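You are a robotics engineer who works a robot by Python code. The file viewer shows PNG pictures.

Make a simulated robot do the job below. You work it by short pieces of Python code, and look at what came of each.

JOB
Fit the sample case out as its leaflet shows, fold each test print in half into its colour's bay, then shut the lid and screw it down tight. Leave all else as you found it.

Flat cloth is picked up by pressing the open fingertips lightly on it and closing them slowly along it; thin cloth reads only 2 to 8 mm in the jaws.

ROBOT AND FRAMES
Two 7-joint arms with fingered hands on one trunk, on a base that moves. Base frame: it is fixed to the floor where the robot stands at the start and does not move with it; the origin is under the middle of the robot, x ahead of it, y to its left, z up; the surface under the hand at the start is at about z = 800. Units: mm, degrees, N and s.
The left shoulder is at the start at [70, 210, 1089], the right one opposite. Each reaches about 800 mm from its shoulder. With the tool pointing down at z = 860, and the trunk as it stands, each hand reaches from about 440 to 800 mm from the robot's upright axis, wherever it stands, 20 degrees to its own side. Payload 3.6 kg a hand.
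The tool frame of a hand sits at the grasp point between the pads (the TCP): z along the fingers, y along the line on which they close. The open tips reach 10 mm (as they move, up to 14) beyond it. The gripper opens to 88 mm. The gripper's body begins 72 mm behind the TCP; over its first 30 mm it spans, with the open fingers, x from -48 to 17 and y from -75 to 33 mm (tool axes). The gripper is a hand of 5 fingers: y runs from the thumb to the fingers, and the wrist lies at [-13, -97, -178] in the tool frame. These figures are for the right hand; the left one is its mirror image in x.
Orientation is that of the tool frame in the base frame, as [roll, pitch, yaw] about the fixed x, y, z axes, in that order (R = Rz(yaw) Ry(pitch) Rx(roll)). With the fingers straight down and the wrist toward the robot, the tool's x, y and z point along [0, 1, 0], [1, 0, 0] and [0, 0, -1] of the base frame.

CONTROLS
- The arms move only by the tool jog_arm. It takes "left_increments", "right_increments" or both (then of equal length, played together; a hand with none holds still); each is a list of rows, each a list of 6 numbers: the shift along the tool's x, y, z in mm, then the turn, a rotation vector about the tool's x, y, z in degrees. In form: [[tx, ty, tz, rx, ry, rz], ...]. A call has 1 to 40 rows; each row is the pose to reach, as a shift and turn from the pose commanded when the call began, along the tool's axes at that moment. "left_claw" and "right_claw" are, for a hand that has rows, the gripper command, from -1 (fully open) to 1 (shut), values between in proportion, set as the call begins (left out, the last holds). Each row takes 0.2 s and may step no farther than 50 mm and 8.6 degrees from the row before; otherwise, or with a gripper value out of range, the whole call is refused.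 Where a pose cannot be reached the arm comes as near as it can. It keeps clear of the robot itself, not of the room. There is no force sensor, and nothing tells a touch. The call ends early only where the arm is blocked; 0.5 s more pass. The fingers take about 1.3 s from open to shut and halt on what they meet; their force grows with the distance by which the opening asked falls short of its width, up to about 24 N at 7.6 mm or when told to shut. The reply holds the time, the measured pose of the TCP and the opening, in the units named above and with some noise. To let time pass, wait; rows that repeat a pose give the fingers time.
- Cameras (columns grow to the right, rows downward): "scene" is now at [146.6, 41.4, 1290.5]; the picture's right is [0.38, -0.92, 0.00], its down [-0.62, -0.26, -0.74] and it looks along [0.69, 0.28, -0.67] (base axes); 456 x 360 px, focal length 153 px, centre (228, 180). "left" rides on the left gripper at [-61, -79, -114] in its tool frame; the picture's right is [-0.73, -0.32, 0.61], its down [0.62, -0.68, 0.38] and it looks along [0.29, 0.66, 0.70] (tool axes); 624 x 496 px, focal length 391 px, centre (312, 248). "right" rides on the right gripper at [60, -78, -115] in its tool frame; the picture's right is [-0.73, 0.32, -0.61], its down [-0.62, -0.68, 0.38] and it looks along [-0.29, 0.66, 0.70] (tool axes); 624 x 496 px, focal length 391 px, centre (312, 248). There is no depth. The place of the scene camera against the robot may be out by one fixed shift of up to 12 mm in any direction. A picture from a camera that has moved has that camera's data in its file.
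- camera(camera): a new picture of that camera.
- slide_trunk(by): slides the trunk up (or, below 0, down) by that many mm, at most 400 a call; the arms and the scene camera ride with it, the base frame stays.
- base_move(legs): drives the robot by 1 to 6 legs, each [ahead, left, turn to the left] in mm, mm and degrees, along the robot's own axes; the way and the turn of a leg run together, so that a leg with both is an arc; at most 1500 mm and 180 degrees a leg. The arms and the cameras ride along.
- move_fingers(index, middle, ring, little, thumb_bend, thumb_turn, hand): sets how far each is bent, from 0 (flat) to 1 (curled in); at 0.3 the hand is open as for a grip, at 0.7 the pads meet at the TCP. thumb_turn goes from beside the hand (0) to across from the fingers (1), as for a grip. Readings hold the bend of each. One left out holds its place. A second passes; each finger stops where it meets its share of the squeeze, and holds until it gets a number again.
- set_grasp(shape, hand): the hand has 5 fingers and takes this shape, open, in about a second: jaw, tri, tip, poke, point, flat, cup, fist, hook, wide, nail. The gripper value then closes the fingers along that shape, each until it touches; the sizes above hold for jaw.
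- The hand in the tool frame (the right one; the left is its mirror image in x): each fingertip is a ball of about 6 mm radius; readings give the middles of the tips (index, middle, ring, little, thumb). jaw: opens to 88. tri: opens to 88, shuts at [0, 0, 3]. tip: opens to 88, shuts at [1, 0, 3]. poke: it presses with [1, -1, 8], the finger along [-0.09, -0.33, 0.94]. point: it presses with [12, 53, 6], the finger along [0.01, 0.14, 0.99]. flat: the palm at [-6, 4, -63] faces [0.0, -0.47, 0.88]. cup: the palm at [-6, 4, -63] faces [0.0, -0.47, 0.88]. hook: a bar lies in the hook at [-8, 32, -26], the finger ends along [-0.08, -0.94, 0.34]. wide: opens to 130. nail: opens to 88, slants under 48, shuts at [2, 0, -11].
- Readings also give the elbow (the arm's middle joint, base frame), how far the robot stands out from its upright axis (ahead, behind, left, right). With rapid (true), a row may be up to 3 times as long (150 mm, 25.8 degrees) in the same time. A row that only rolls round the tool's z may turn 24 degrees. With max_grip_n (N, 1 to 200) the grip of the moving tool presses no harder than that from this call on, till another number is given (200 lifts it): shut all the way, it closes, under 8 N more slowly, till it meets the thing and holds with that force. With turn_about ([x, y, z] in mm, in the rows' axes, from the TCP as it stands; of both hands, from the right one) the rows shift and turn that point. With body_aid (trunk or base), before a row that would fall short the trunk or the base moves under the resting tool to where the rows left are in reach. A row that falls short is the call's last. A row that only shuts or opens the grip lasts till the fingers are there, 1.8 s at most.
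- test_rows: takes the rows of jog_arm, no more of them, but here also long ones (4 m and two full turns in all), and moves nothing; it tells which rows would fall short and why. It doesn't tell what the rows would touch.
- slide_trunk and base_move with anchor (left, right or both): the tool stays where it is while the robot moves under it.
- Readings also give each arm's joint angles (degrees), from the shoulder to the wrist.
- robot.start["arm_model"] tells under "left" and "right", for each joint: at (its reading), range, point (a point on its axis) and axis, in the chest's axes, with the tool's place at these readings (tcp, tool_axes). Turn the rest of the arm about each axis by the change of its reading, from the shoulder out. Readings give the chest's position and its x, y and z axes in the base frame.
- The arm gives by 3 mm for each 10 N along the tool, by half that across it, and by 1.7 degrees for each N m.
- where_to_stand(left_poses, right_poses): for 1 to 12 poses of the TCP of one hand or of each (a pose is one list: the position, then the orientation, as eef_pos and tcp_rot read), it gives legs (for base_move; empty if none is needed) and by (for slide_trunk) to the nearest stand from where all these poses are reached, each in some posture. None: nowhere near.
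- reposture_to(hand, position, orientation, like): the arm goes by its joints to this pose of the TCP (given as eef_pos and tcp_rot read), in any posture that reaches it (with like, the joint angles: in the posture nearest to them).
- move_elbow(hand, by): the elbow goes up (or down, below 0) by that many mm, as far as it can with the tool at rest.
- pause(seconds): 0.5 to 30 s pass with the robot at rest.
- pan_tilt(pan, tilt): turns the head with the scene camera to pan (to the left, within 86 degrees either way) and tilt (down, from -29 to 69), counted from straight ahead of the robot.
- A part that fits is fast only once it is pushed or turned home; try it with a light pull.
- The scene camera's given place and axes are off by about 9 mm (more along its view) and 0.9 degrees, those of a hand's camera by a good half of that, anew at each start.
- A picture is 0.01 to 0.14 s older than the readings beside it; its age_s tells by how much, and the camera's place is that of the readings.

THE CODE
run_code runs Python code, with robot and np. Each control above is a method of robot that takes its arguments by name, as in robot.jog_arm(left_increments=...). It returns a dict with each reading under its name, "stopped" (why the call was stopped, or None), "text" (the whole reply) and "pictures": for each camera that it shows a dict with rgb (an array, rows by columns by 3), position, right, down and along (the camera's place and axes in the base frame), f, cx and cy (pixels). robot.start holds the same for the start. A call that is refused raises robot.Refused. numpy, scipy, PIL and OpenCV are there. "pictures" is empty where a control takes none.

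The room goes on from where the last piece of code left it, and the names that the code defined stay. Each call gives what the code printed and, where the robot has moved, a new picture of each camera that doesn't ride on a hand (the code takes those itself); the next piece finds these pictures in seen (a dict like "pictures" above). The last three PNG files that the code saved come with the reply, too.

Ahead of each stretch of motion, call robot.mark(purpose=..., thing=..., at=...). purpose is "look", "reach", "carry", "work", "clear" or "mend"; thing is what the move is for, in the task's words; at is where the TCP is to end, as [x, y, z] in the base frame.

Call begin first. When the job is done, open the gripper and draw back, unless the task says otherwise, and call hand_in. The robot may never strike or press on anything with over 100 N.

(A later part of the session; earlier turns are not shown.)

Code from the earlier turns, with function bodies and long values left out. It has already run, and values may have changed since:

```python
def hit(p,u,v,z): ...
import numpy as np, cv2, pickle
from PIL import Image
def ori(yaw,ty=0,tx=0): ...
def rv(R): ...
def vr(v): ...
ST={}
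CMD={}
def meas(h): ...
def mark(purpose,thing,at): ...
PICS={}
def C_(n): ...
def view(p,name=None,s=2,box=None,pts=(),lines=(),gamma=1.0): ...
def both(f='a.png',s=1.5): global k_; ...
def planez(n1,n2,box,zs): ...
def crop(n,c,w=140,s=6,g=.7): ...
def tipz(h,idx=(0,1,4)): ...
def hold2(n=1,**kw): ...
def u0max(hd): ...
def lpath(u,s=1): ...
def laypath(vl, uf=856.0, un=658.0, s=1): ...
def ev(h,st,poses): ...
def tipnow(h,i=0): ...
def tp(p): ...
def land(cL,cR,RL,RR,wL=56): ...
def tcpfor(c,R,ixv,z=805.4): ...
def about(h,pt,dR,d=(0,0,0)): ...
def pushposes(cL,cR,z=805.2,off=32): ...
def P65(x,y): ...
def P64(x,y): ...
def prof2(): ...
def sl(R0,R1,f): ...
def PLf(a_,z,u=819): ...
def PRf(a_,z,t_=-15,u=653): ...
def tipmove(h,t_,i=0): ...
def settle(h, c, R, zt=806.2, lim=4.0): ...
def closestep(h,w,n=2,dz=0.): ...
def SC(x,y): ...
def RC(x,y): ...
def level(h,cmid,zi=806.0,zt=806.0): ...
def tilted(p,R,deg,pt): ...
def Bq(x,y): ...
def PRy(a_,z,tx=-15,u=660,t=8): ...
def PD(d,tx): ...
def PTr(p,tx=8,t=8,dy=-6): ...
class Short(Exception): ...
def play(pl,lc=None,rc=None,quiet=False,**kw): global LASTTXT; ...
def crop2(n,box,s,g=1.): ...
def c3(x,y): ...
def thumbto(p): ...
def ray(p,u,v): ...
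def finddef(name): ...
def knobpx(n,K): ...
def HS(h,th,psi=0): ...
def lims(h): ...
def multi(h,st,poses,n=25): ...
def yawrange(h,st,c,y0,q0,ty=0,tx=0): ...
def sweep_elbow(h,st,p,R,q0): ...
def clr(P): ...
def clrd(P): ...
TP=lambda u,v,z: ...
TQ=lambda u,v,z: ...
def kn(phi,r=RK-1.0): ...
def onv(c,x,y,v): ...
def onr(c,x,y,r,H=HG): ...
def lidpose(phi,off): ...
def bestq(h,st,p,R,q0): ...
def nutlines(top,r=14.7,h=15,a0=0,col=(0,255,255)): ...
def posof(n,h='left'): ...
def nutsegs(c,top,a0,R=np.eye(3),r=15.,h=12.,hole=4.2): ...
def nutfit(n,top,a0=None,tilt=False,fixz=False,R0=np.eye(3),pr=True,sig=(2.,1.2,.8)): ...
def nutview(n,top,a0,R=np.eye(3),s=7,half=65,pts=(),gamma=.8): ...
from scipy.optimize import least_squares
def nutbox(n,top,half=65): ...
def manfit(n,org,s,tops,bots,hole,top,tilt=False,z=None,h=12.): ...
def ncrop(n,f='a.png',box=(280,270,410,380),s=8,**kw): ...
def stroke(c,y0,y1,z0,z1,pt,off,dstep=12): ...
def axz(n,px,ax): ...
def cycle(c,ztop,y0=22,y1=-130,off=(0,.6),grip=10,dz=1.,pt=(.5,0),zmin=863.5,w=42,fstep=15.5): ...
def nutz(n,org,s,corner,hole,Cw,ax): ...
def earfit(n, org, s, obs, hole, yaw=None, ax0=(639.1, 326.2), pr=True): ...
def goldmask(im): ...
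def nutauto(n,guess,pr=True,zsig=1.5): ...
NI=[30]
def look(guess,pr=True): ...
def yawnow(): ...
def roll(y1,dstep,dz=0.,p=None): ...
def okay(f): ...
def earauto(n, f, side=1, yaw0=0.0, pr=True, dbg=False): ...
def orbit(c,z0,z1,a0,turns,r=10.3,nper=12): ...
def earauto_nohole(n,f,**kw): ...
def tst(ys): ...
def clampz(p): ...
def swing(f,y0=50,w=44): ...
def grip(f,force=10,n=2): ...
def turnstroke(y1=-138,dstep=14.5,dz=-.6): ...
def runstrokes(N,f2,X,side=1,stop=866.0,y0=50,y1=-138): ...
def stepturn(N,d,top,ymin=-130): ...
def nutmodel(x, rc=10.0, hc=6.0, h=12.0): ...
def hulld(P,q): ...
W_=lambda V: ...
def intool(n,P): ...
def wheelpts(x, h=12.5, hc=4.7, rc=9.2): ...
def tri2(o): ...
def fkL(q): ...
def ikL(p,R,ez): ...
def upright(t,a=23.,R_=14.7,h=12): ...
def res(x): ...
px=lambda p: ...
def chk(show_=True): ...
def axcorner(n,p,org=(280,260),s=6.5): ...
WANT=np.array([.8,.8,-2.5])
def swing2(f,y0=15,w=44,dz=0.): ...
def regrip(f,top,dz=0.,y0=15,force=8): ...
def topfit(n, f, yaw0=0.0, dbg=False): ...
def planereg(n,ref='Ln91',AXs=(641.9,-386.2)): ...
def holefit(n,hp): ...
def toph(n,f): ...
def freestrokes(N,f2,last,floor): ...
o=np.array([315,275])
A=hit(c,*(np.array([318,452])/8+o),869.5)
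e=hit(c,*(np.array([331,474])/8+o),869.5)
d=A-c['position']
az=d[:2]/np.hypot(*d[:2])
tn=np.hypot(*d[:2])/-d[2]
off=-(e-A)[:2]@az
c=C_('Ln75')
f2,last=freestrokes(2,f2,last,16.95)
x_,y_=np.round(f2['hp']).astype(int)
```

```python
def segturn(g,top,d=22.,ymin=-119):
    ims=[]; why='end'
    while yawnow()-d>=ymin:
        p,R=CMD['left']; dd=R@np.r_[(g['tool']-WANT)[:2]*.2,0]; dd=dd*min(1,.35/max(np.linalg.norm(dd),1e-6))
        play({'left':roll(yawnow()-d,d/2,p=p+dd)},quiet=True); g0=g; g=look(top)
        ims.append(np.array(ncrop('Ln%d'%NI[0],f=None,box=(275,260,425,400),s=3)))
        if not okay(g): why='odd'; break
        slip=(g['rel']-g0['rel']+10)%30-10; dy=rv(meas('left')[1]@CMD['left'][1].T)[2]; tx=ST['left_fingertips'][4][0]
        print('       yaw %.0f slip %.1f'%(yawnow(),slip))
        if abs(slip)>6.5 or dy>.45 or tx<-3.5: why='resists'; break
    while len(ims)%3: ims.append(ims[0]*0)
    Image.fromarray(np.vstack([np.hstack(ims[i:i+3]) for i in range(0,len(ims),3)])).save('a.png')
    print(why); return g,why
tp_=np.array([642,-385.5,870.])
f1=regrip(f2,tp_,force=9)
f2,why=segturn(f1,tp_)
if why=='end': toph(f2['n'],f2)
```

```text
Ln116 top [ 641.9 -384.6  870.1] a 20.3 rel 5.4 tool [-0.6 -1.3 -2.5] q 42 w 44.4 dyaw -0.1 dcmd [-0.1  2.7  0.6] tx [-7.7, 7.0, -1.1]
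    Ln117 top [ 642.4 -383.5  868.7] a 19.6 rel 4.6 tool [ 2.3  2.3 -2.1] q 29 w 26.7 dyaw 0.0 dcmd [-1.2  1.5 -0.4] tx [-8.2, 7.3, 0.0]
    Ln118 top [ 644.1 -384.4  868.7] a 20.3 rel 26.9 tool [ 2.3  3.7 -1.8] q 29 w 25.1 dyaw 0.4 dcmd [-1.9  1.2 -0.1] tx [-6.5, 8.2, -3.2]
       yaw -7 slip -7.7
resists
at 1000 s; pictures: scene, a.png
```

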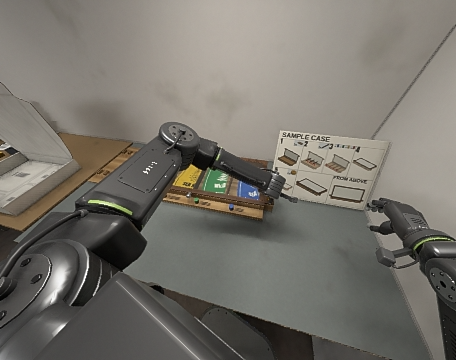

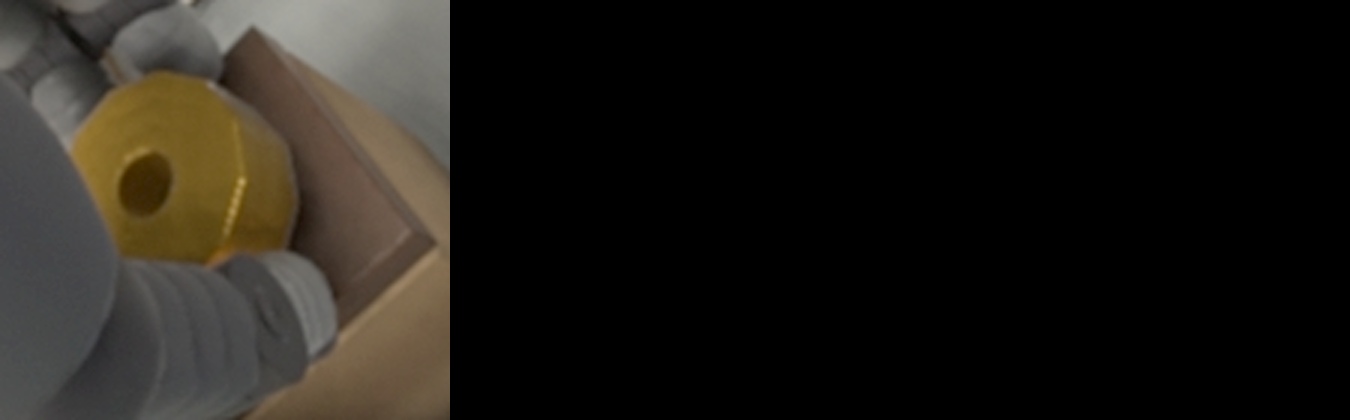

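```python
for n in ('Ln108','Ln109','Ln111','Ln112','Ln114','Ln115','Ln117','Ln118','Ln49','Ln52','Ln57','Ln58','Ln60','Ln62'):
    st=PICS[n]['st']; F=np.array(st['left_fingertips'])[[0,1,4]]
    r=least_squares(lambda x:np.linalg.norm(F[:,:2]-x[:2],axis=1)-x[2],[0,0,20]); print(n,st['left_width'],F.tolist(),np.round(r.x,1),st['left_bend'],st['left_tcp_rot'][:2],round(st['left_eef_pos'][2],1))
Image.fromarray(np.hstack([np.array(ncrop(k,f=None,box=(275,255,415,400),s=4.5)) for k in ('Ln114','Ln117','Ln118')])).save('a.png')
```

```text
Ln108 22.9 [[-6.2, 16.1, 3.4], [7.8, 16.0, 2.8], [-0.6, -19.5, 2.5]] [ 0.7 -1.1 18.5] [0.61, 0.61, 1.0, 1.0, 0.57, 1.0] [180.0, 0.2] 868.2
Ln109 21.0 [[-8.0, 16.2, 3.8], [8.1, 15.3, 3.2], [-0.6, -19.5, 2.5]] [-0.9 -0.9 18.6] [0.6, 0.61, 1.0, 1.0, 0.59, 1.0] [179.8, -0.3] 868.3
Ln111 25.0 [[-7.1, 16.4, 3.5], [7.1, 16.5, 3.2], [-0.3, -20.2, 2.4]] [ 0.1 -1.2 19. ] [0.6, 0.6, 0.95, 0.96, 0.57, 1.0] [179.9, 0.2] 866.7
Ln112 22.9 [[-8.3, 17.7, 2.7], [8.0, 17.3, 2.8], [0.6, -17.3, 2.7]] [-0.6  1.  18.4] [0.59, 0.61, 1.0, 1.0, 0.6, 1.0] [179.6, 0.0] 867.0
Ln114 23.7 [[-7.0, 16.0, 3.4], [8.8, 16.8, 2.8], [0.2, -19.3, 1.5]] [ 1.8 -0.6 18.8] [0.6, 0.61, 0.99, 1.0, 0.58, 1.0] [179.9, 0.3] 867.7
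Ln115 22.1 [[-6.9, 16.9, 3.2], [8.8, 16.8, 2.8], [-0.4, -18.2, 2.2]] [ 0.8  0.2 18.4] [0.6, 0.61, 1.0, 1.0, 0.59, 1.0] [179.9, -0.3] 867.9
Ln117 26.7 [[-8.2, 18.3, 3.0], [7.3, 24.4, 3.9], [0.0, -20.0, 2.9]] [ 7.3  1.6 22.8] [0.59, 0.54, 0.95, 0.97, 0.59, 1.0] [179.9, 0.2] 866.6
Ln118 25.1 [[-6.5, 19.3, 4.5], [8.2, 17.0, 1.7], [-3.2, -18.7, 3.9]] [-1.9  0.6 19.3] [0.56, 0.61, 1.0, 1.0, 0.6, 0.99] [179.8, 0.3] 866.9
Ln49 19.1 [[-5.8, 12.4, 3.3], [7.9, 13.1, 1.4], [1.8, -21.0, 3.3]] [ 1.9 -3.4 17.6] [0.65, 0.65, 1.0, 1.0, 0.6, 1.0] [179.8, -0.1] 868.0
Ln52 18.8 [[-7.9, 12.9, 2.0], [7.4, 13.2, 0.5], [2.7, -19.9, 3.2]] [ 0.1 -2.6 17.5] [0.65, 0.65, 1.0, 1.0, 0.6, 1.0] [-179.8, 0.1] 867.9
Ln57 29.8 [[-7.7, 15.9, 3.3], [7.1, 19.7, 1.8], [-2.3, -19.8, 1.9]] [ 4.4 -0.5 20.4] [0.61, 0.59, 0.99, 1.0, 0.55, 1.0] [179.7, -0.2] 867.1
Ln58 27.4 [[-6.5, 18.5, 4.3], [7.2, 17.2, 1.7], [-3.7, -20.8, 1.5]] [-1.4 -0.9 20. ] [0.57, 0.61, 1.0, 1.0, 0.56, 0.99] [179.7, -0.3] 866.7
Ln60 28.2 [[-5.2, 21.3, 4.5], [7.2, 17.2, 1.7], [-8.2, -21.4, 2.6]] [-5.4 -0.1 21.4] [0.55, 0.61, 1.0, 1.0, 0.56, 0.96] [179.7, 0.1] 867.4
Ln62 28.5 [[-5.0, 22.5, 4.0], [7.2, 17.2, 1.7], [-14.0, -21.4, 1.9]] [-7.5  0.1 22.5] [0.54, 0.61, 1.0, 1.0, 0.57, 0.93] [179.5, -0.1] 867.6
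at 1000 s; pictures: a.png
```

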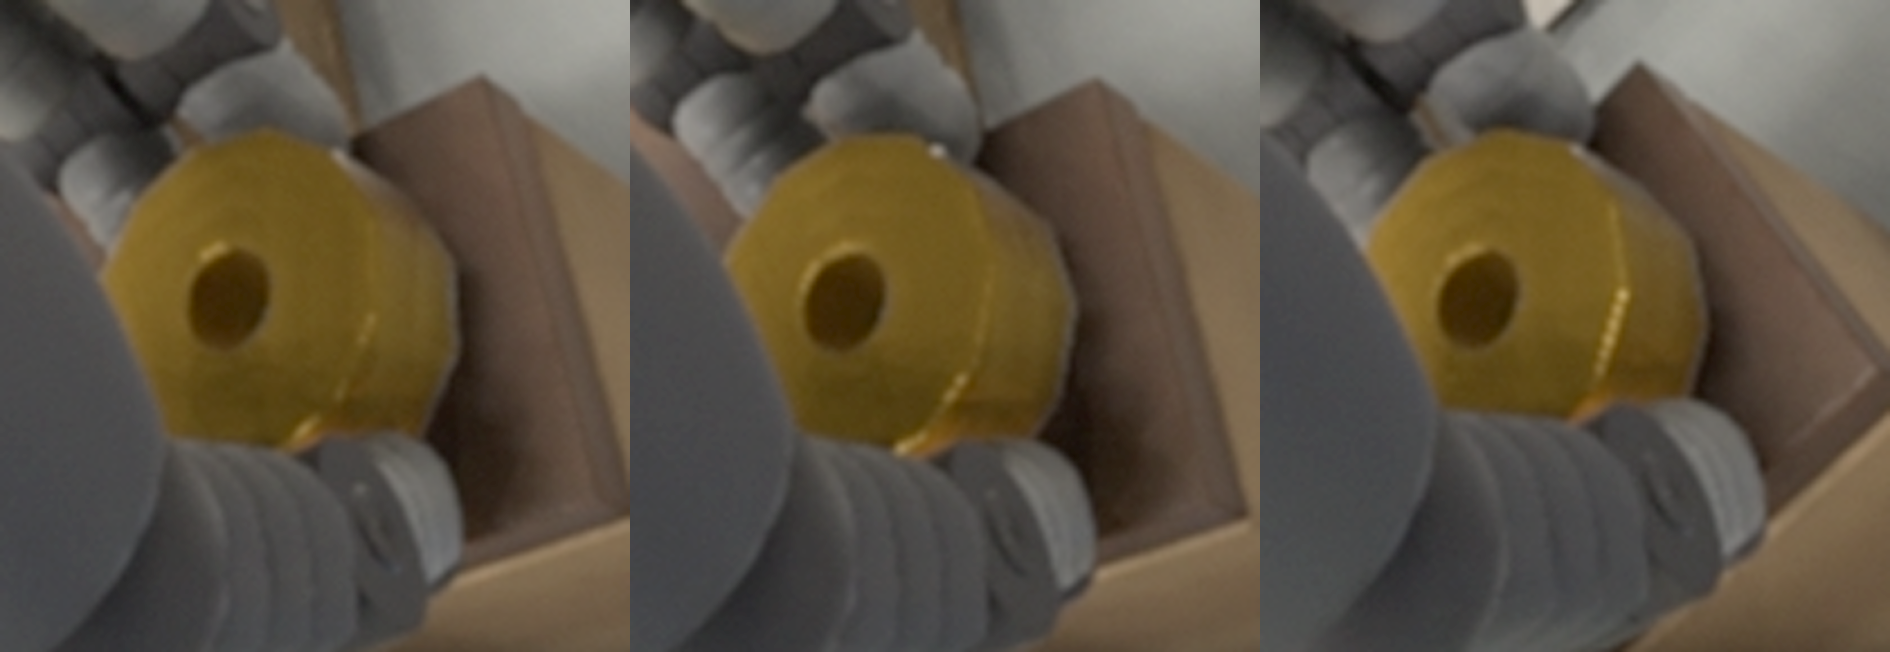

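```python
mark('work','second brass nut, tighten',[642,-385,868])
ims=[]; g=f2
for k in range(4):
    p,R=CMD['left']; p=np.r_[p[:2],868.]
    play({'left':[(p,ori(yawnow()-3.5)),(p,ori(yawnow()-7))]},quiet=True); g=look(tp_)
    dy=rv(meas('left')[1]@CMD['left'][1].T)[2]; print('       yaw %.0f'%yawnow(),[ST['left_fingertips'][i] for i in (0,1,4)])
    ims.append(np.array(ncrop('Ln%d'%NI[0],f=None,box=(275,255,415,400),s=3.4)))
    if not okay(g) or dy>1.3 or ST['left_fingertips'][4][0]<-10: break
Image.fromarray(np.hstack(ims)).save('a.png')
```

```text
Ln119 top [ 642.7 -382.9  869.3] a 20.2 rel 3.9 tool [ 2.8  1.1 -1.6] q 25 w 25.1 dyaw 0.3 dcmd [-1.2  2.1 -0.3] tx [-6.0, 8.2, -6.4]
       yaw -14 [[-6.0, 21.4, 4.0], [8.2, 17.0, 1.7], [-6.4, -18.2, 3.7]]
    Ln120 top [ 644.1 -385.   868. ] a 10.2 rel 1.0 tool [2.5 3.1 0.2] q 33 w 23.4 dyaw 0.2 dcmd [-1.9  1.1  0.2] tx [-8.4, 8.2, -3.8]
       yaw -21 [[-8.4, 15.7, 2.9], [8.2, 17.0, 1.7], [-3.8, -16.9, 2.2]]
    Ln121 top [ 644.2 -384.8  868.5] a 6.9 rel 4.6 tool [2. 3. 1.] q 30 w 20.5 dyaw 0.3 dcmd [-1.5  2.2  1.4] tx [-7.5, 8.4, -4.9]
       yaw -28 [[-7.5, 16.7, 3.5], [8.4, 16.0, 1.9], [-4.9, -18.4, 3.0]]
    Ln122 top [ 644.7 -384.7  868. ] a 1.8 rel 6.7 tool [2.3 3.  1.3] q 28 w 21.6 dyaw 0.1 dcmd [-1.2  2.5  1.3] tx [-7.5, 8.4, -6.3]
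       yaw -35 [[-7.5, 16.7, 3.5], [8.4, 16.0, 1.9], [-6.3, -18.4, 3.2]]
at 1003 s; pictures: scene, a.png
```

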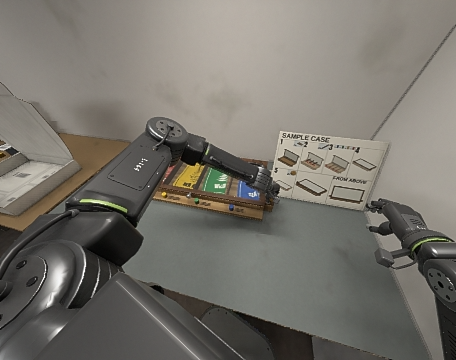

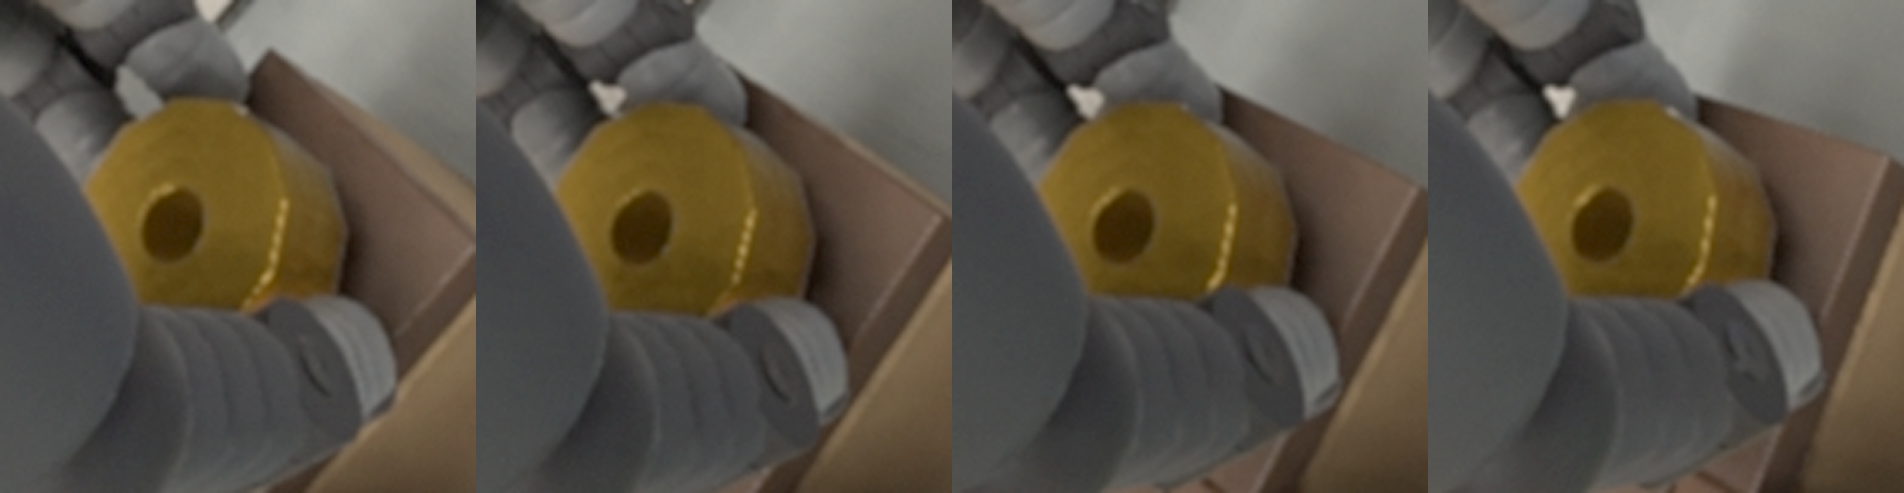

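```python
def tighten(N,g):
    ims=[]; still=0
    for k in range(N):
        if yawnow()-7<-119: break
        p,R=CMD['left']; dd=R@np.r_[(g['tool']-[1.2,1.5,0])[:2]*.15,0]; dd=dd*min(1,.3/max(np.linalg.norm(dd),1e-6)); p=p+dd
        play({'left':[(p,ori(yawnow()-3.5)),(p,ori(yawnow()-7))]},quiet=True); g0=g; g=look(tp_)
        dy=rv(meas('left')[1]@CMD['left'][1].T)[2]
        ims.append(np.array(ncrop('Ln%d'%NI[0],f=None,box=(275,255,415,400),s=3.2)))
        if not okay(g): print('odd'); break
        print('       yaw %.0f turned %.1f'%(yawnow(),(g0['a']-g['a']+10)%30-10),[ST['left_fingertips'][i] for i in (0,1,4)])
        if dy>1.3 or ST['left_fingertips'][4][0]<-11: break
    while len(ims)%4: ims.append(ims[0]*0)
    Image.fromarray(np.vstack([np.hstack(ims[i:i+4]) for i in range(0,len(ims),4)])).save('a.png')
    return g
g=tighten(6,g)
```

```text
Ln123 top [ 644.  -385.8  868.7] a 25.4 rel 7.5 tool [1.2 2.6 0.7] q 26 w 21.6 dyaw -0.1 dcmd [-1.2  2.4  1.4] tx [-7.5, 8.4, -7.1]
       yaw -42 turned 6.4 [[-7.5, 16.7, 3.5], [8.4, 16.0, 1.9], [-7.1, -18.5, 2.6]]
    Ln124 top [ 645.2 -386.8  869.4] a 16.9 rel 5.9 tool [2.3 4.4 0. ] q 23 w 21.5 dyaw 0.0 dcmd [-2.   2.6  1.4] tx [-7.5, 8.4, -5.9]
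       yaw -49 turned 8.4 [[-7.5, 16.7, 3.5], [8.4, 16.0, 1.9], [-5.9, -17.4, 2.2]]
    Ln125 top [ 643.7 -385.3  868.2] a 9.6 rel 5.8 tool [2.  2.  1.2] q 26 w 21.5 dyaw -0.2 dcmd [-1.9  2.9  1.4] tx [-7.5, 8.4, -5.9]
       yaw -56 turned 7.3 [[-7.5, 16.7, 3.5], [8.4, 16.0, 1.9], [-5.9, -17.4, 2.2]]
    Ln126 top [ 643.2 -386.4  868. ] a 3.7 rel 6.4 tool [1.2 2.2 1.3] q 22 w 21.5 dyaw 0.3 dcmd [-1.8  2.6  1.3] tx [-7.5, 8.4, -6.0]
       yaw -63 turned 5.9 [[-7.5, 16.7, 3.5], [8.4, 16.0, 1.9], [-6.0, -17.4, 1.4]]
    Ln127 top [ 643.3 -386.7  869.8] a 24.4 rel 4.3 tool [ 1.5  2.1 -0.3] q 31 w 20.7 dyaw 0.1 dcmd [-1.8  2.4  1.5] tx [-7.4, 6.5, -6.6]
       yaw -70 turned 9.3 [[-7.4, 15.3, 3.0], [6.5, 16.1, 2.1], [-6.6, -18.2, 3.5]]
    Ln128 top [ 643.1 -387.3  867.6] a 20.9 rel 8.0 tool [1.4 2.4 1.8] q 29 w 21.4 dyaw -0.1 dcmd [-1.9  2.5  1.4] tx [-6.3, 6.5, -6.5]
       yaw -77 turned 3.5 [[-6.3, 15.7, 2.1], [6.5, 16.1, 2.1], [-6.5, -18.1, 2.5]]
at 1009 s; pictures: scene, a.png
```

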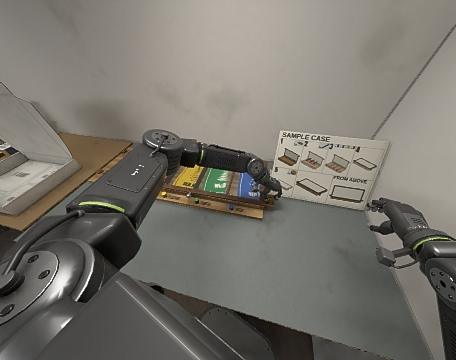

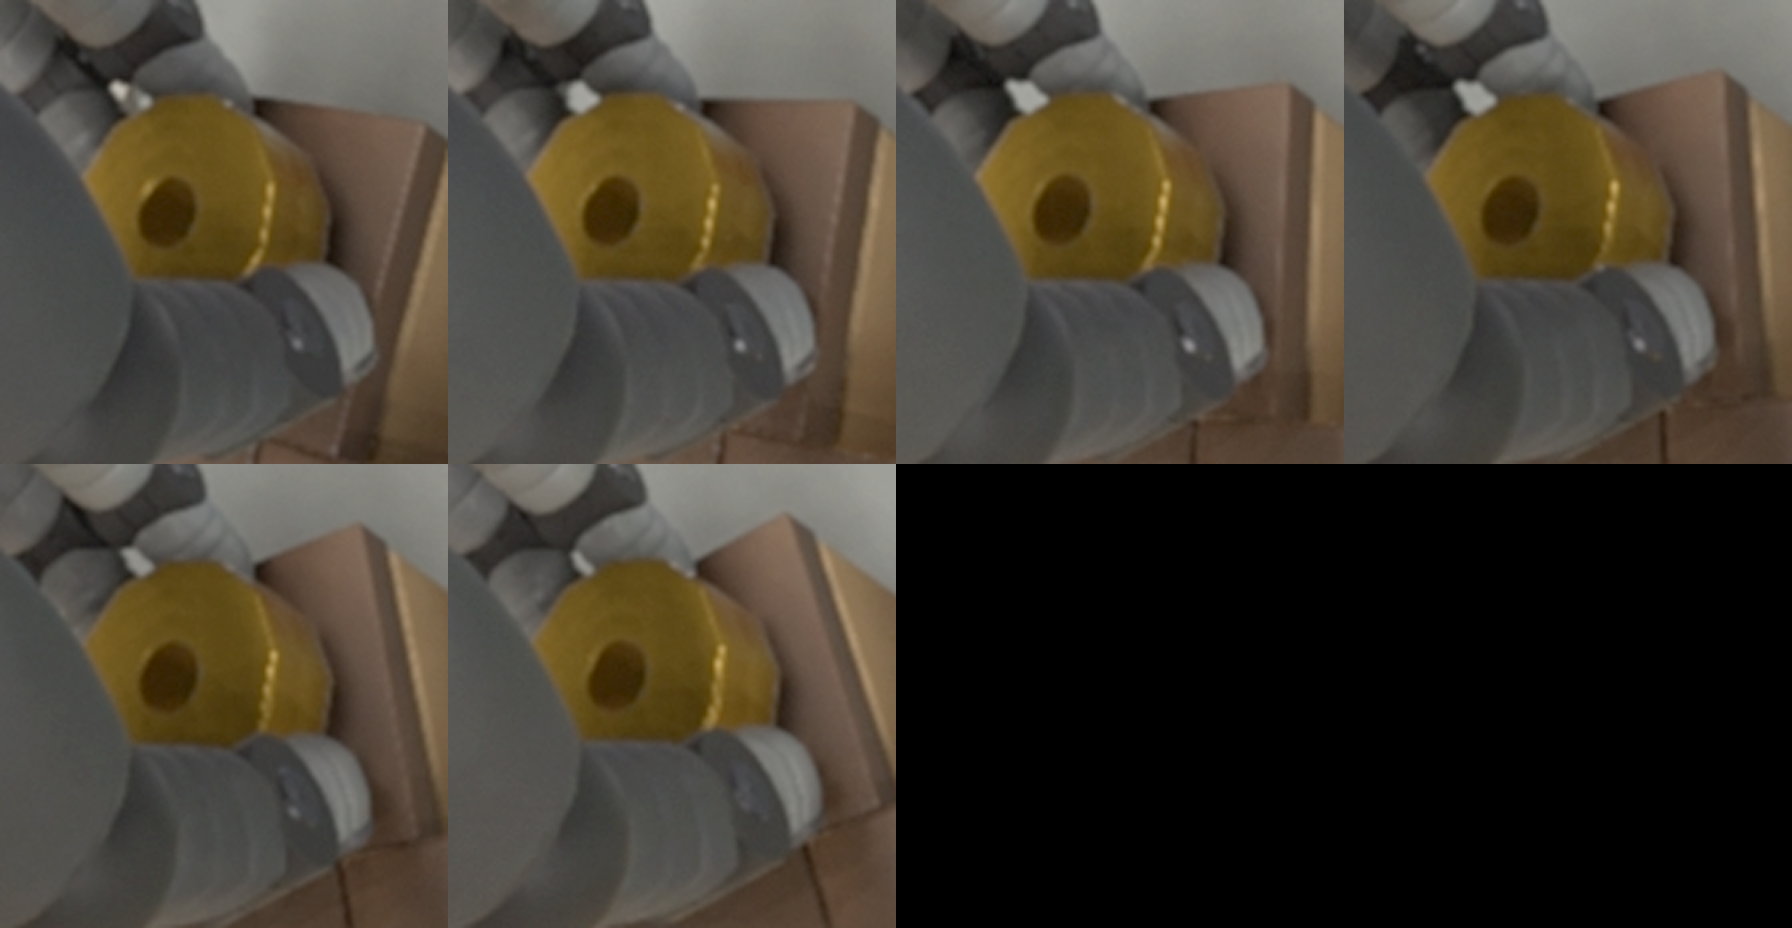

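```python
ZMIN=868.3
for d in (20.5,20.5):
    play({'left':roll(yawnow()-d,d/2)},quiet=True); g0=g; g=look(tp_); print('      yaw %.0f turned %.1f'%(yawnow(),(g0['a']-g['a']+4)%30-4),[ST['left_fingertips'][i] for i in (0,1,4)])
    if not okay(g) or abs((g['rel']-g0['rel']+15)%30-15)>6: print('resists'); break
toph(g['n'],g); f2=g
ncrop(g['n'],f='a.png',box=(275,255,445,415),s=6)
print('left nut, last steps')
for i in range(44,64):
    n='Ln%d'%i; pm,Rm=posof(n); ff=nutauto(n,np.array([636,325,870.]),pr=False); st=PICS[n]['st']
    if ff: print(n,'yaw %.1f'%np.degrees(np.arctan2(Rm[1,1],Rm[0,1])),'z',pm[2].round(1),'a %.1f'%ff['a'],'w',st['left_width'],np.array(st['left_fingertips'])[[0,1,4]].tolist())
```

```text
Ln129 top [ 642.5 -386.9  869.5] a 29.0 rel 6.3 tool [ 1.7  1.6 -0.2] q 28 w 22.2 dyaw 0.2 dcmd [-2.   2.8  1.3] tx [-6.7, 6.5, -6.8]
      yaw -98 turned 21.8 [[-6.7, 15.8, 3.8], [6.5, 16.1, 2.1], [-6.8, -16.9, 1.4]]
    Ln130 top [ 642.3 -386.5  870.4] a 6.9 rel 4.8 tool [ 1.1  0.1 -2.3] q 33 w 22.2 dyaw 0.1 dcmd [-1.7  1.9  0.1] tx [-8.1, 6.7, -5.4]
      yaw -118 turned 22.1 [[-8.1, 15.7, 4.4], [6.7, 17.4, 2.2], [-5.4, -17.0, 2.4]]
Ln130 shift [0.1 0.3 1.  0.1] top over ear 16.28 r 3.88 lat 0.08
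left nut, last steps
Ln44 yaw -137.5 z 865.4 a 7.8 w 9.4 [[-5.6, 5.4, 1.6], [8.2, 6.7, 1.3], [-0.9, -0.4, -1.0]]
Ln45 yaw -137.5 z 865.4 a 23.6 w 9.4 [[-5.6, 5.4, 1.6], [8.2, 6.7, 1.3], [-0.9, -0.4, -1.0]]
Ln46 yaw 11.8 z 868.5 a 24.4 w 47.7 [[-7.4, 30.3, 3.2], [6.8, 28.6, 4.3], [-0.6, -31.2, 3.3]]
Ln47 yaw 11.8 z 866.9 a 21.3 w 29.7 [[-7.3, 18.6, 3.9], [7.1, 21.6, 3.0], [-0.5, -23.3, 3.2]]
Ln48 yaw 12.0 z 867.0 a 24.7 w 24.9 [[-5.8, 11.3, 2.1], [7.3, 16.3, 1.1], [1.7, -24.2, 3.2]]
Ln49 yaw 12.0 z 868.0 a 26.6 w 19.1 [[-5.8, 12.4, 3.3], [7.9, 13.1, 1.4], [1.8, -21.0, 3.3]]
Ln50 yaw 2.2 z 868.0 a 18.6 w 19.1 [[-6.7, 12.5, 2.4], [9.0, 13.0, 0.1], [0.7, -21.4, 2.9]]
Ln51 yaw -8.1 z 867.6 a 29.9 w 18.7 [[-7.9, 12.1, 1.9], [7.6, 13.8, 1.6], [3.3, -19.6, 3.0]]
Ln52 yaw -17.9 z 867.9 a 21.3 w 18.8 [[-7.9, 12.9, 2.0], [7.4, 13.2, 0.5], [2.7, -19.9, 3.2]]
Ln53 yaw -17.9 z 867.9 a 21.4 w 18.8 [[-7.9, 12.9, 2.0], [7.4, 13.2, 0.5], [2.7, -19.9, 3.2]]
Ln54 yaw -32.8 z 869.1 a 0.4 w 16.5 [[-12.9, 9.6, 2.3], [8.9, 14.1, 1.5], [2.8, -18.0, 1.7]]
Ln55 yaw 29.8 z 865.6 a 28.6 w 47.0 [[-7.2, 28.8, 2.5], [6.3, 28.5, 3.4], [-0.1, -31.3, 1.2]]
Ln56 yaw 29.8 z 866.8 a 29.1 w 34.1 [[-8.5, 16.8, 3.3], [7.1, 25.5, 4.6], [0.0, -26.3, 1.9]]
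Ln57 yaw 10.0 z 867.1 a 0.2 w 29.8 [[-7.7, 15.9, 3.3], [7.1, 19.7, 1.8], [-2.3, -19.8, 1.9]]
Ln58 yaw -9.4 z 866.7 a 6.4 w 27.4 [[-6.5, 18.5, 4.3], [7.2, 17.2, 1.7], [-3.7, -20.8, 1.5]]
Ln59 yaw -16.3 z 868.3 a 5.9 w 27.8 [[-6.9, 20.7, 4.0], [7.2, 17.2, 1.7], [-6.0, -21.2, 2.1]]
Ln60 yaw -23.3 z 867.4 a 6.6 w 28.2 [[-5.2, 21.3, 4.5], [7.2, 17.2, 1.7], [-8.2, -21.4, 2.6]]
Ln61 yaw -29.8 z 868.3 a 9.1 w 28.5 [[-5.7, 22.4, 3.1], [7.2, 17.2, 1.7], [-11.4, -21.4, 2.4]]
Ln62 yaw -36.4 z 867.6 a 6.7 w 28.5 [[-5.0, 22.5, 4.0], [7.2, 17.2, 1.7], [-14.0, -21.4, 1.9]]
Ln63 yaw -38.0 z 882.6 a 5.0 w 56.5 [[-7.8, 33.7, 2.6], [6.5, 34.1, 3.1], [0.3, -35.5, 2.8]]
at 1011 s; pictures: scene, a.png
```

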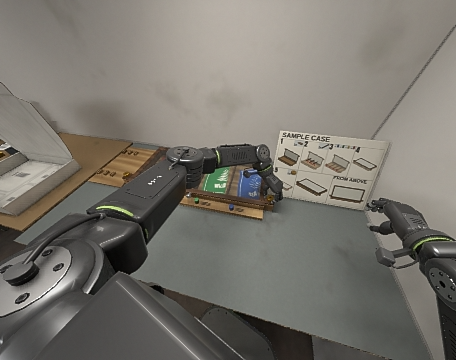

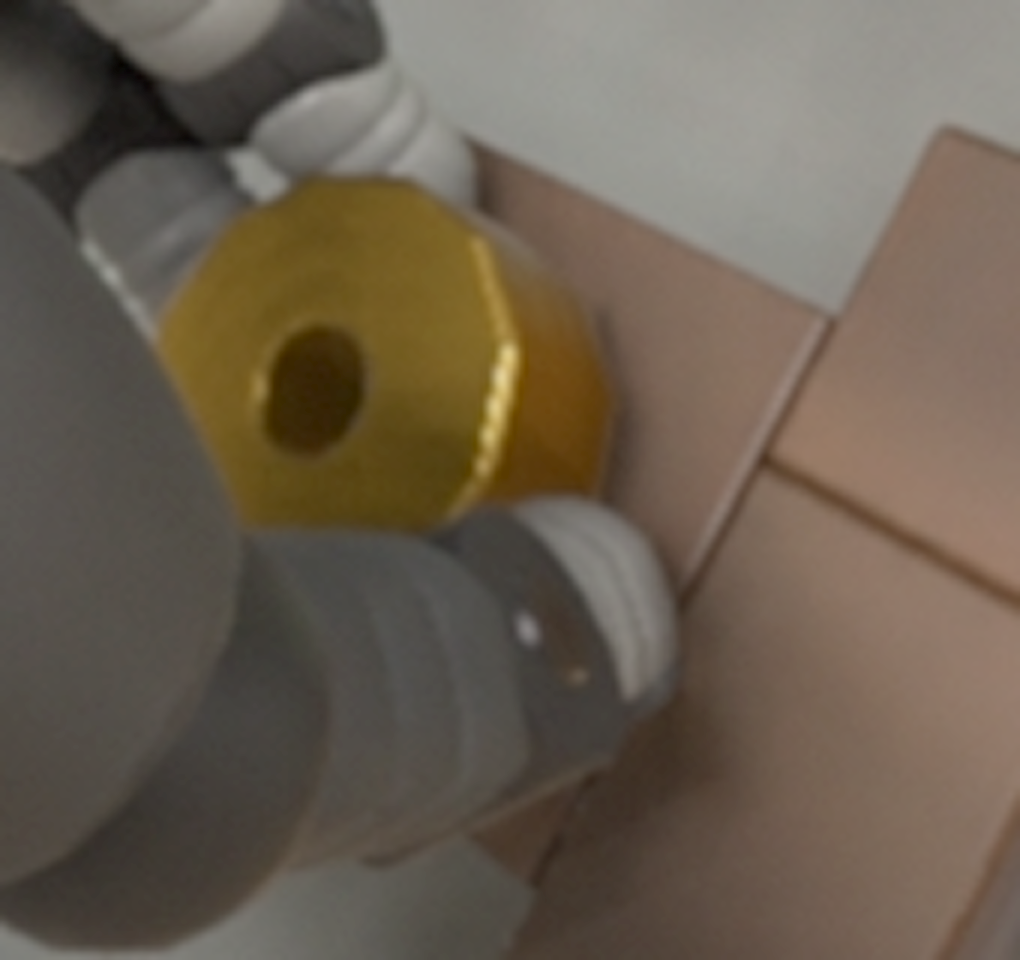

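```python
WANT=np.array([1.2,1.6,-.8]); ZMIN=868.8
def circ():
    F=np.array(ST['left_fingertips'])[[0,1,4]]; return least_squares(lambda x:np.linalg.norm(F[:,:2]-x[:2],axis=1)-x[2],[0,0,20]).x
def segturn(g,top,d=22.,ymin=-119):
    ims=[]; why='end'
    while yawnow()-d>=ymin:
        p,R=CMD['left']; dd=R@np.r_[(g['tool']-WANT)[:2]*.2,0]; dd=dd*min(1,.35/max(np.linalg.norm(dd),1e-6))
        play({'left':roll(yawnow()-d,d/2,p=p+dd)},quiet=True); g0=g; g=look(top)
        ims.append(np.array(ncrop('Ln%d'%NI[0],f=None,box=(275,260,425,400),s=3)))
        if not okay(g): why='odd'; break
        slip=(g['rel']-g0['rel']+6)%30-6; dy=rv(meas('left')[1]@CMD['left'][1].T)[2]
        print('       yaw %.0f slip %.1f circ'%(yawnow(),slip),np.round(circ(),1),[ST['left_fingertips'][i] for i in (0,1,4)])
        if abs(slip)>6.5 or dy>.5: why='resists'; break
    while len(ims)%3: ims.append(ims[0]*0)
    Image.fromarray(np.vstack([np.hstack(ims[i:i+3]) for i in range(0,len(ims),3)])).save('a.png')
    print(why); return g,why
tp_=np.array([642,-385.5,869.7])
f1=regrip(f2,tp_,force=8); print(circ(),ST['left_fingertips'],CMD['left'][0])
if circ()[2]<19.6:
    f2,why=segturn(f1,tp_)
    if why=='end': toph(f2['n'],f2)
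```

```text
Ln131 top [ 641.2 -383.1  869.5] a 3.0 rel 18.2 tool [ 2.6  0.7 -0.9] q 35 w 44.0 dyaw -0.2 dcmd [-2.3  1.2 -0.2] tx [-7.3, 6.7, 0.4]
    Ln132 top [ 642.6 -383.8  868.4] a 6.4 rel 21.6 tool [-1.   2.1 -0.6] q 44 w 23.6 dyaw -0.2 dcmd [-2.3  2.8 -1. ] tx [-7.3, 7.1, 0.6]
[-0.97 -0.6  19.36] [[-7.3, 17.7, 3.1], [7.1, 17.0, 3.2], [20.9, -5.5, -47.1], [31.1, -7.5, -51.5], [0.6, -19.9, 2.9]] [ 642.61 -386.13  868.85]
    Ln133 top [ 643.3 -384.1  867.7] a 16.5 rel 23.4 tool [1.1 1.3 0.8] q 42 w 22.8 dyaw 0.1 dcmd [-0.9  1.4 -0.3] tx [-6.9, 7.3, 0.1]
       yaw -7 slip 1.8 circ [-0.9 -0.6 18.4] [[-6.9, 16.8, 4.4], [7.3, 15.9, 3.0], [0.1, -18.9, 0.9]]
    Ln134 top [ 643.8 -385.5  868.8] a 25.0 rel 23.8 tool [ 0.2  2.2 -0.1] q 46 w 23.7 dyaw 0.2 dcmd [-1.   1.8 -0.1] tx [-6.4, 6.0, 0.1]
       yaw -29 slip 0.4 circ [ 0.4 -0.6 18.3] [[-6.4, 16.4, 3.4], [6.0, 16.8, 2.0], [0.1, -18.9, 0.9]]
    Ln135 top [ 644.5 -385.6  867.8] a 8.6 rel 29.8 tool [1.1 2.3 2.6] q 41 w 23.9 dyaw -0.2 dcmd [-0.6  2.2  1.6] tx [-6.4, 7.5, -1.0]
       yaw -51 slip 6.0 circ [ 0.3 -0.1 17.8] [[-6.4, 16.4, 3.4], [7.5, 16.2, 3.5], [-1.0, -17.9, 1.6]]
    Ln136 top [ 642.9 -386.3  869. ] a 12.9 rel 25.7 tool [0.1 1.8 1.5] q 40 w 21.9 dyaw 0.2 dcmd [-0.6  2.1  1.7] tx [-7.4, 6.7, -1.1]
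       yaw -73 slip -4.1 circ [ 0.5  0.3 18.3] [[-7.4, 16.8, 4.2], [6.7, 17.5, 3.5], [-1.1, -18.0, 1.8]]
    Ln137 top [ 642.9 -386.3  869.1] a 21.9 rel 27.0 tool [ 1.4  1.5 -0. ] q 40 w 22.1 dyaw -0.1 dcmd [-0.9  2.2  0.3] tx [-6.6, 7.4, 1.4]
       yaw -95 slip 1.3 circ [ 0.1  0.2 17.8] [[-6.6, 16.7, 3.4], [7.4, 16.4, 3.6], [1.4, -17.5, 1.0]]
    Ln138 top [ 641.4 -386.2  869.4] a 0.8 rel 28.0 tool [-0.3  0.6  0.6] q 45 w 21.2 dyaw -0.2 dcmd [-0.7  1.1  1.2] tx [-6.6, 7.9, 0.3]
       yaw -117 slip 1.0 circ [ 1.5 -0.2 18.7] [[-6.6, 16.7, 3.4], [7.9, 17.4, 3.2], [0.3, -18.8, 3.1]]
end
Ln138 shift [-1.   0.5  0.4 -0. ] top over ear 16.05 r 4.05 lat 0.16
at 1021 s; pictures: scene, a.png
```

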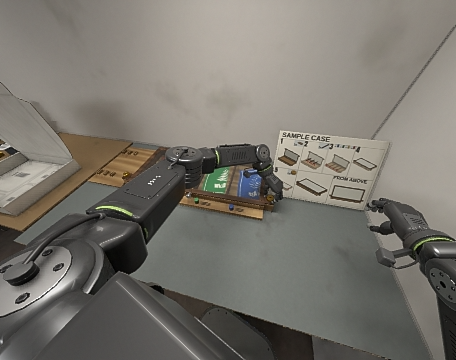

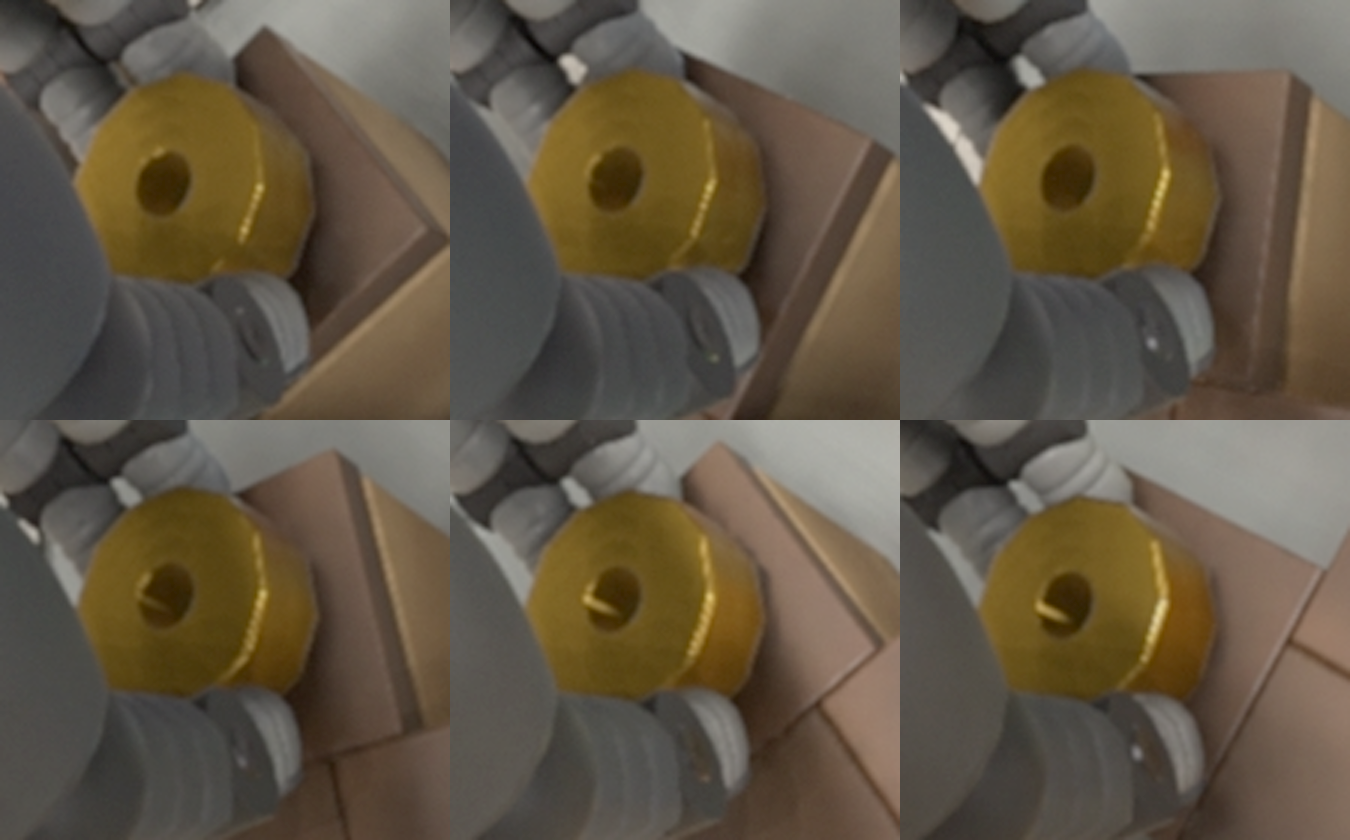

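```python
ZMIN=868.5; tp_=np.array([642,-385.5,869.2])
f1=regrip(f2,tp_,force=8); print(circ(),ST['left_fingertips'],CMD['left'][0])
if circ()[2]<19.8:
    f2,why=segturn(f1,tp_)
    if why=='end': toph(f2['n'],f2)
```

```text
Ln139 top [ 642.6 -382.9  869.5] a 28.0 rel 13.2 tool [ 1.   2.6 -1.7] q 36 w 44.7 dyaw -0.2 dcmd [-1.7  1.2 -0.7] tx [-7.0, 6.5, 0.2]
    Ln140 top [ 643.1 -383.3  866.4] a 0.3 rel 15.5 tool [-0.5  1.4  0.4] q 45 w 21.7 dyaw -0.2 dcmd [-1.1  2.5 -2.1] tx [-8.4, 7.0, 0.2]
[-2.53 -1.02 18.38] [[-8.4, 16.4, 4.4], [7.0, 14.7, 2.9], [21.1, -6.1, -51.6], [29.2, -6.6, -56.9], [0.2, -19.2, 2.6]] [ 642.75 -385.72  868.87]
    Ln141 top [ 643.4 -384.4  867.8] a 11.5 rel 18.6 tool [-0.6  0.4  2.1] q 47 w 21.3 dyaw -0.1 dcmd [0.2 2.3 1. ] tx [-8.4, 7.0, -1.1]
       yaw -7 slip 3.0 circ [-2.5 -1.1 18.5] [[-8.4, 16.4, 4.4], [7.0, 14.7, 2.9], [-1.1, -19.5, 2.0]]
    Ln142 top [ 644.3 -384.2  867.1] a 24.1 rel 23.0 tool [-0.7  1.3  1.5] q 46 w 21.1 dyaw 0.1 dcmd [ 0.9  3.4 -0.3] tx [-8.4, 7.8, -2.2]
       yaw -29 slip 4.4 circ [-2.8 -1.  18.3] [[-8.4, 16.4, 4.4], [7.8, 13.9, 2.8], [-2.2, -19.3, 2.4]]
    Ln143 top [ 644.2 -386.3  868.7] a 15.2 rel 6.1 tool [1.7 3.  0.2] q 35 w 20.8 dyaw 0.1 dcmd [-1.4  1.6  0. ] tx [-8.4, 6.9, -1.2]
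       yaw -51 slip 13.1 circ [-2.1 -1.1 18.6] [[-8.4, 16.4, 4.4], [6.9, 15.2, 3.1], [-1.2, -19.7, 2.9]]
resists
at 1028 s; pictures: scene, a.png
```

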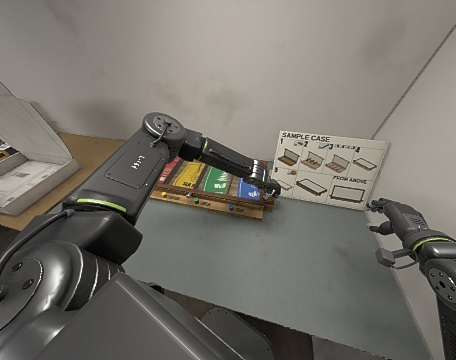

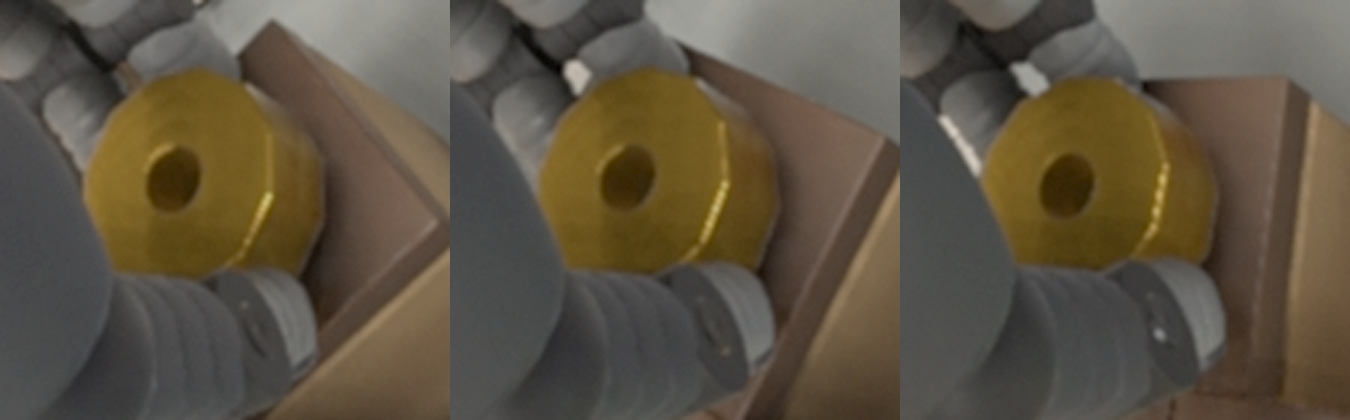

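```python
g=tighten(5,f2); print(circ())
```

```text
Ln144 top [ 644.6 -386.3  867.7] a 14.5 rel 12.4 tool [2.1 2.9 1.3] q 35 w 20.3 dyaw 0.1 dcmd [-1.3  1.7  0.1] tx [-7.3, 6.7, -3.0]
       yaw -58 turned 0.7 [[-7.3, 16.7, 3.8], [6.7, 15.1, 3.0], [-3.0, -18.3, 3.2]]
    Ln145 top [ 644.9 -387.   867.5] a 13.6 rel 18.2 tool [2.6 3.6 1.6] q 37 w 19.9 dyaw 0.4 dcmd [-1.8  2.   0.2] tx [-7.3, 6.7, -3.6]
       yaw -65 turned 0.9 [[-7.3, 16.7, 3.8], [6.7, 15.1, 3.0], [-3.6, -19.2, 2.9]]
    Ln146 top [ 643.5 -388.1  868.1] a 13.4 rel 25.0 tool [1.8 3.8 1.2] q 36 w 19.8 dyaw 0.4 dcmd [-2.4  2.   0.3] tx [-7.3, 8.2, -4.6]
       yaw -72 turned 0.2 [[-7.3, 16.7, 3.8], [8.2, 15.0, 3.0], [-4.6, -18.2, 3.2]]
    Ln147 top [ 642.4 -385.3  868.5] a 12.3 rel 0.7 tool [ 1.3 -0.4  0.2] q 31 w 19.8 dyaw 0.6 dcmd [-2.1  1.2 -0.2] tx [-7.3, 8.2, -6.3]
       yaw -79 turned 1.1 [[-7.3, 16.7, 3.8], [8.2, 15.0, 3.0], [-6.3, -18.3, 2.6]]
    Ln148 top [ 642.6 -386.   868.9] a 11.8 rel 7.8 tool [-0.1  0.6 -0. ] q 50 w 19.5 dyaw -0.0 dcmd [-0.5  1.6 -0.1] tx [-8.4, 6.7, 0.8]
       yaw -86 turned 0.5 [[-8.4, 16.9, 3.9], [6.7, 14.8, 2.5], [0.8, -19.1, 1.7]]
[-3.19 -0.94 18.59]
at 1032 s; pictures: scene, a.png
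```

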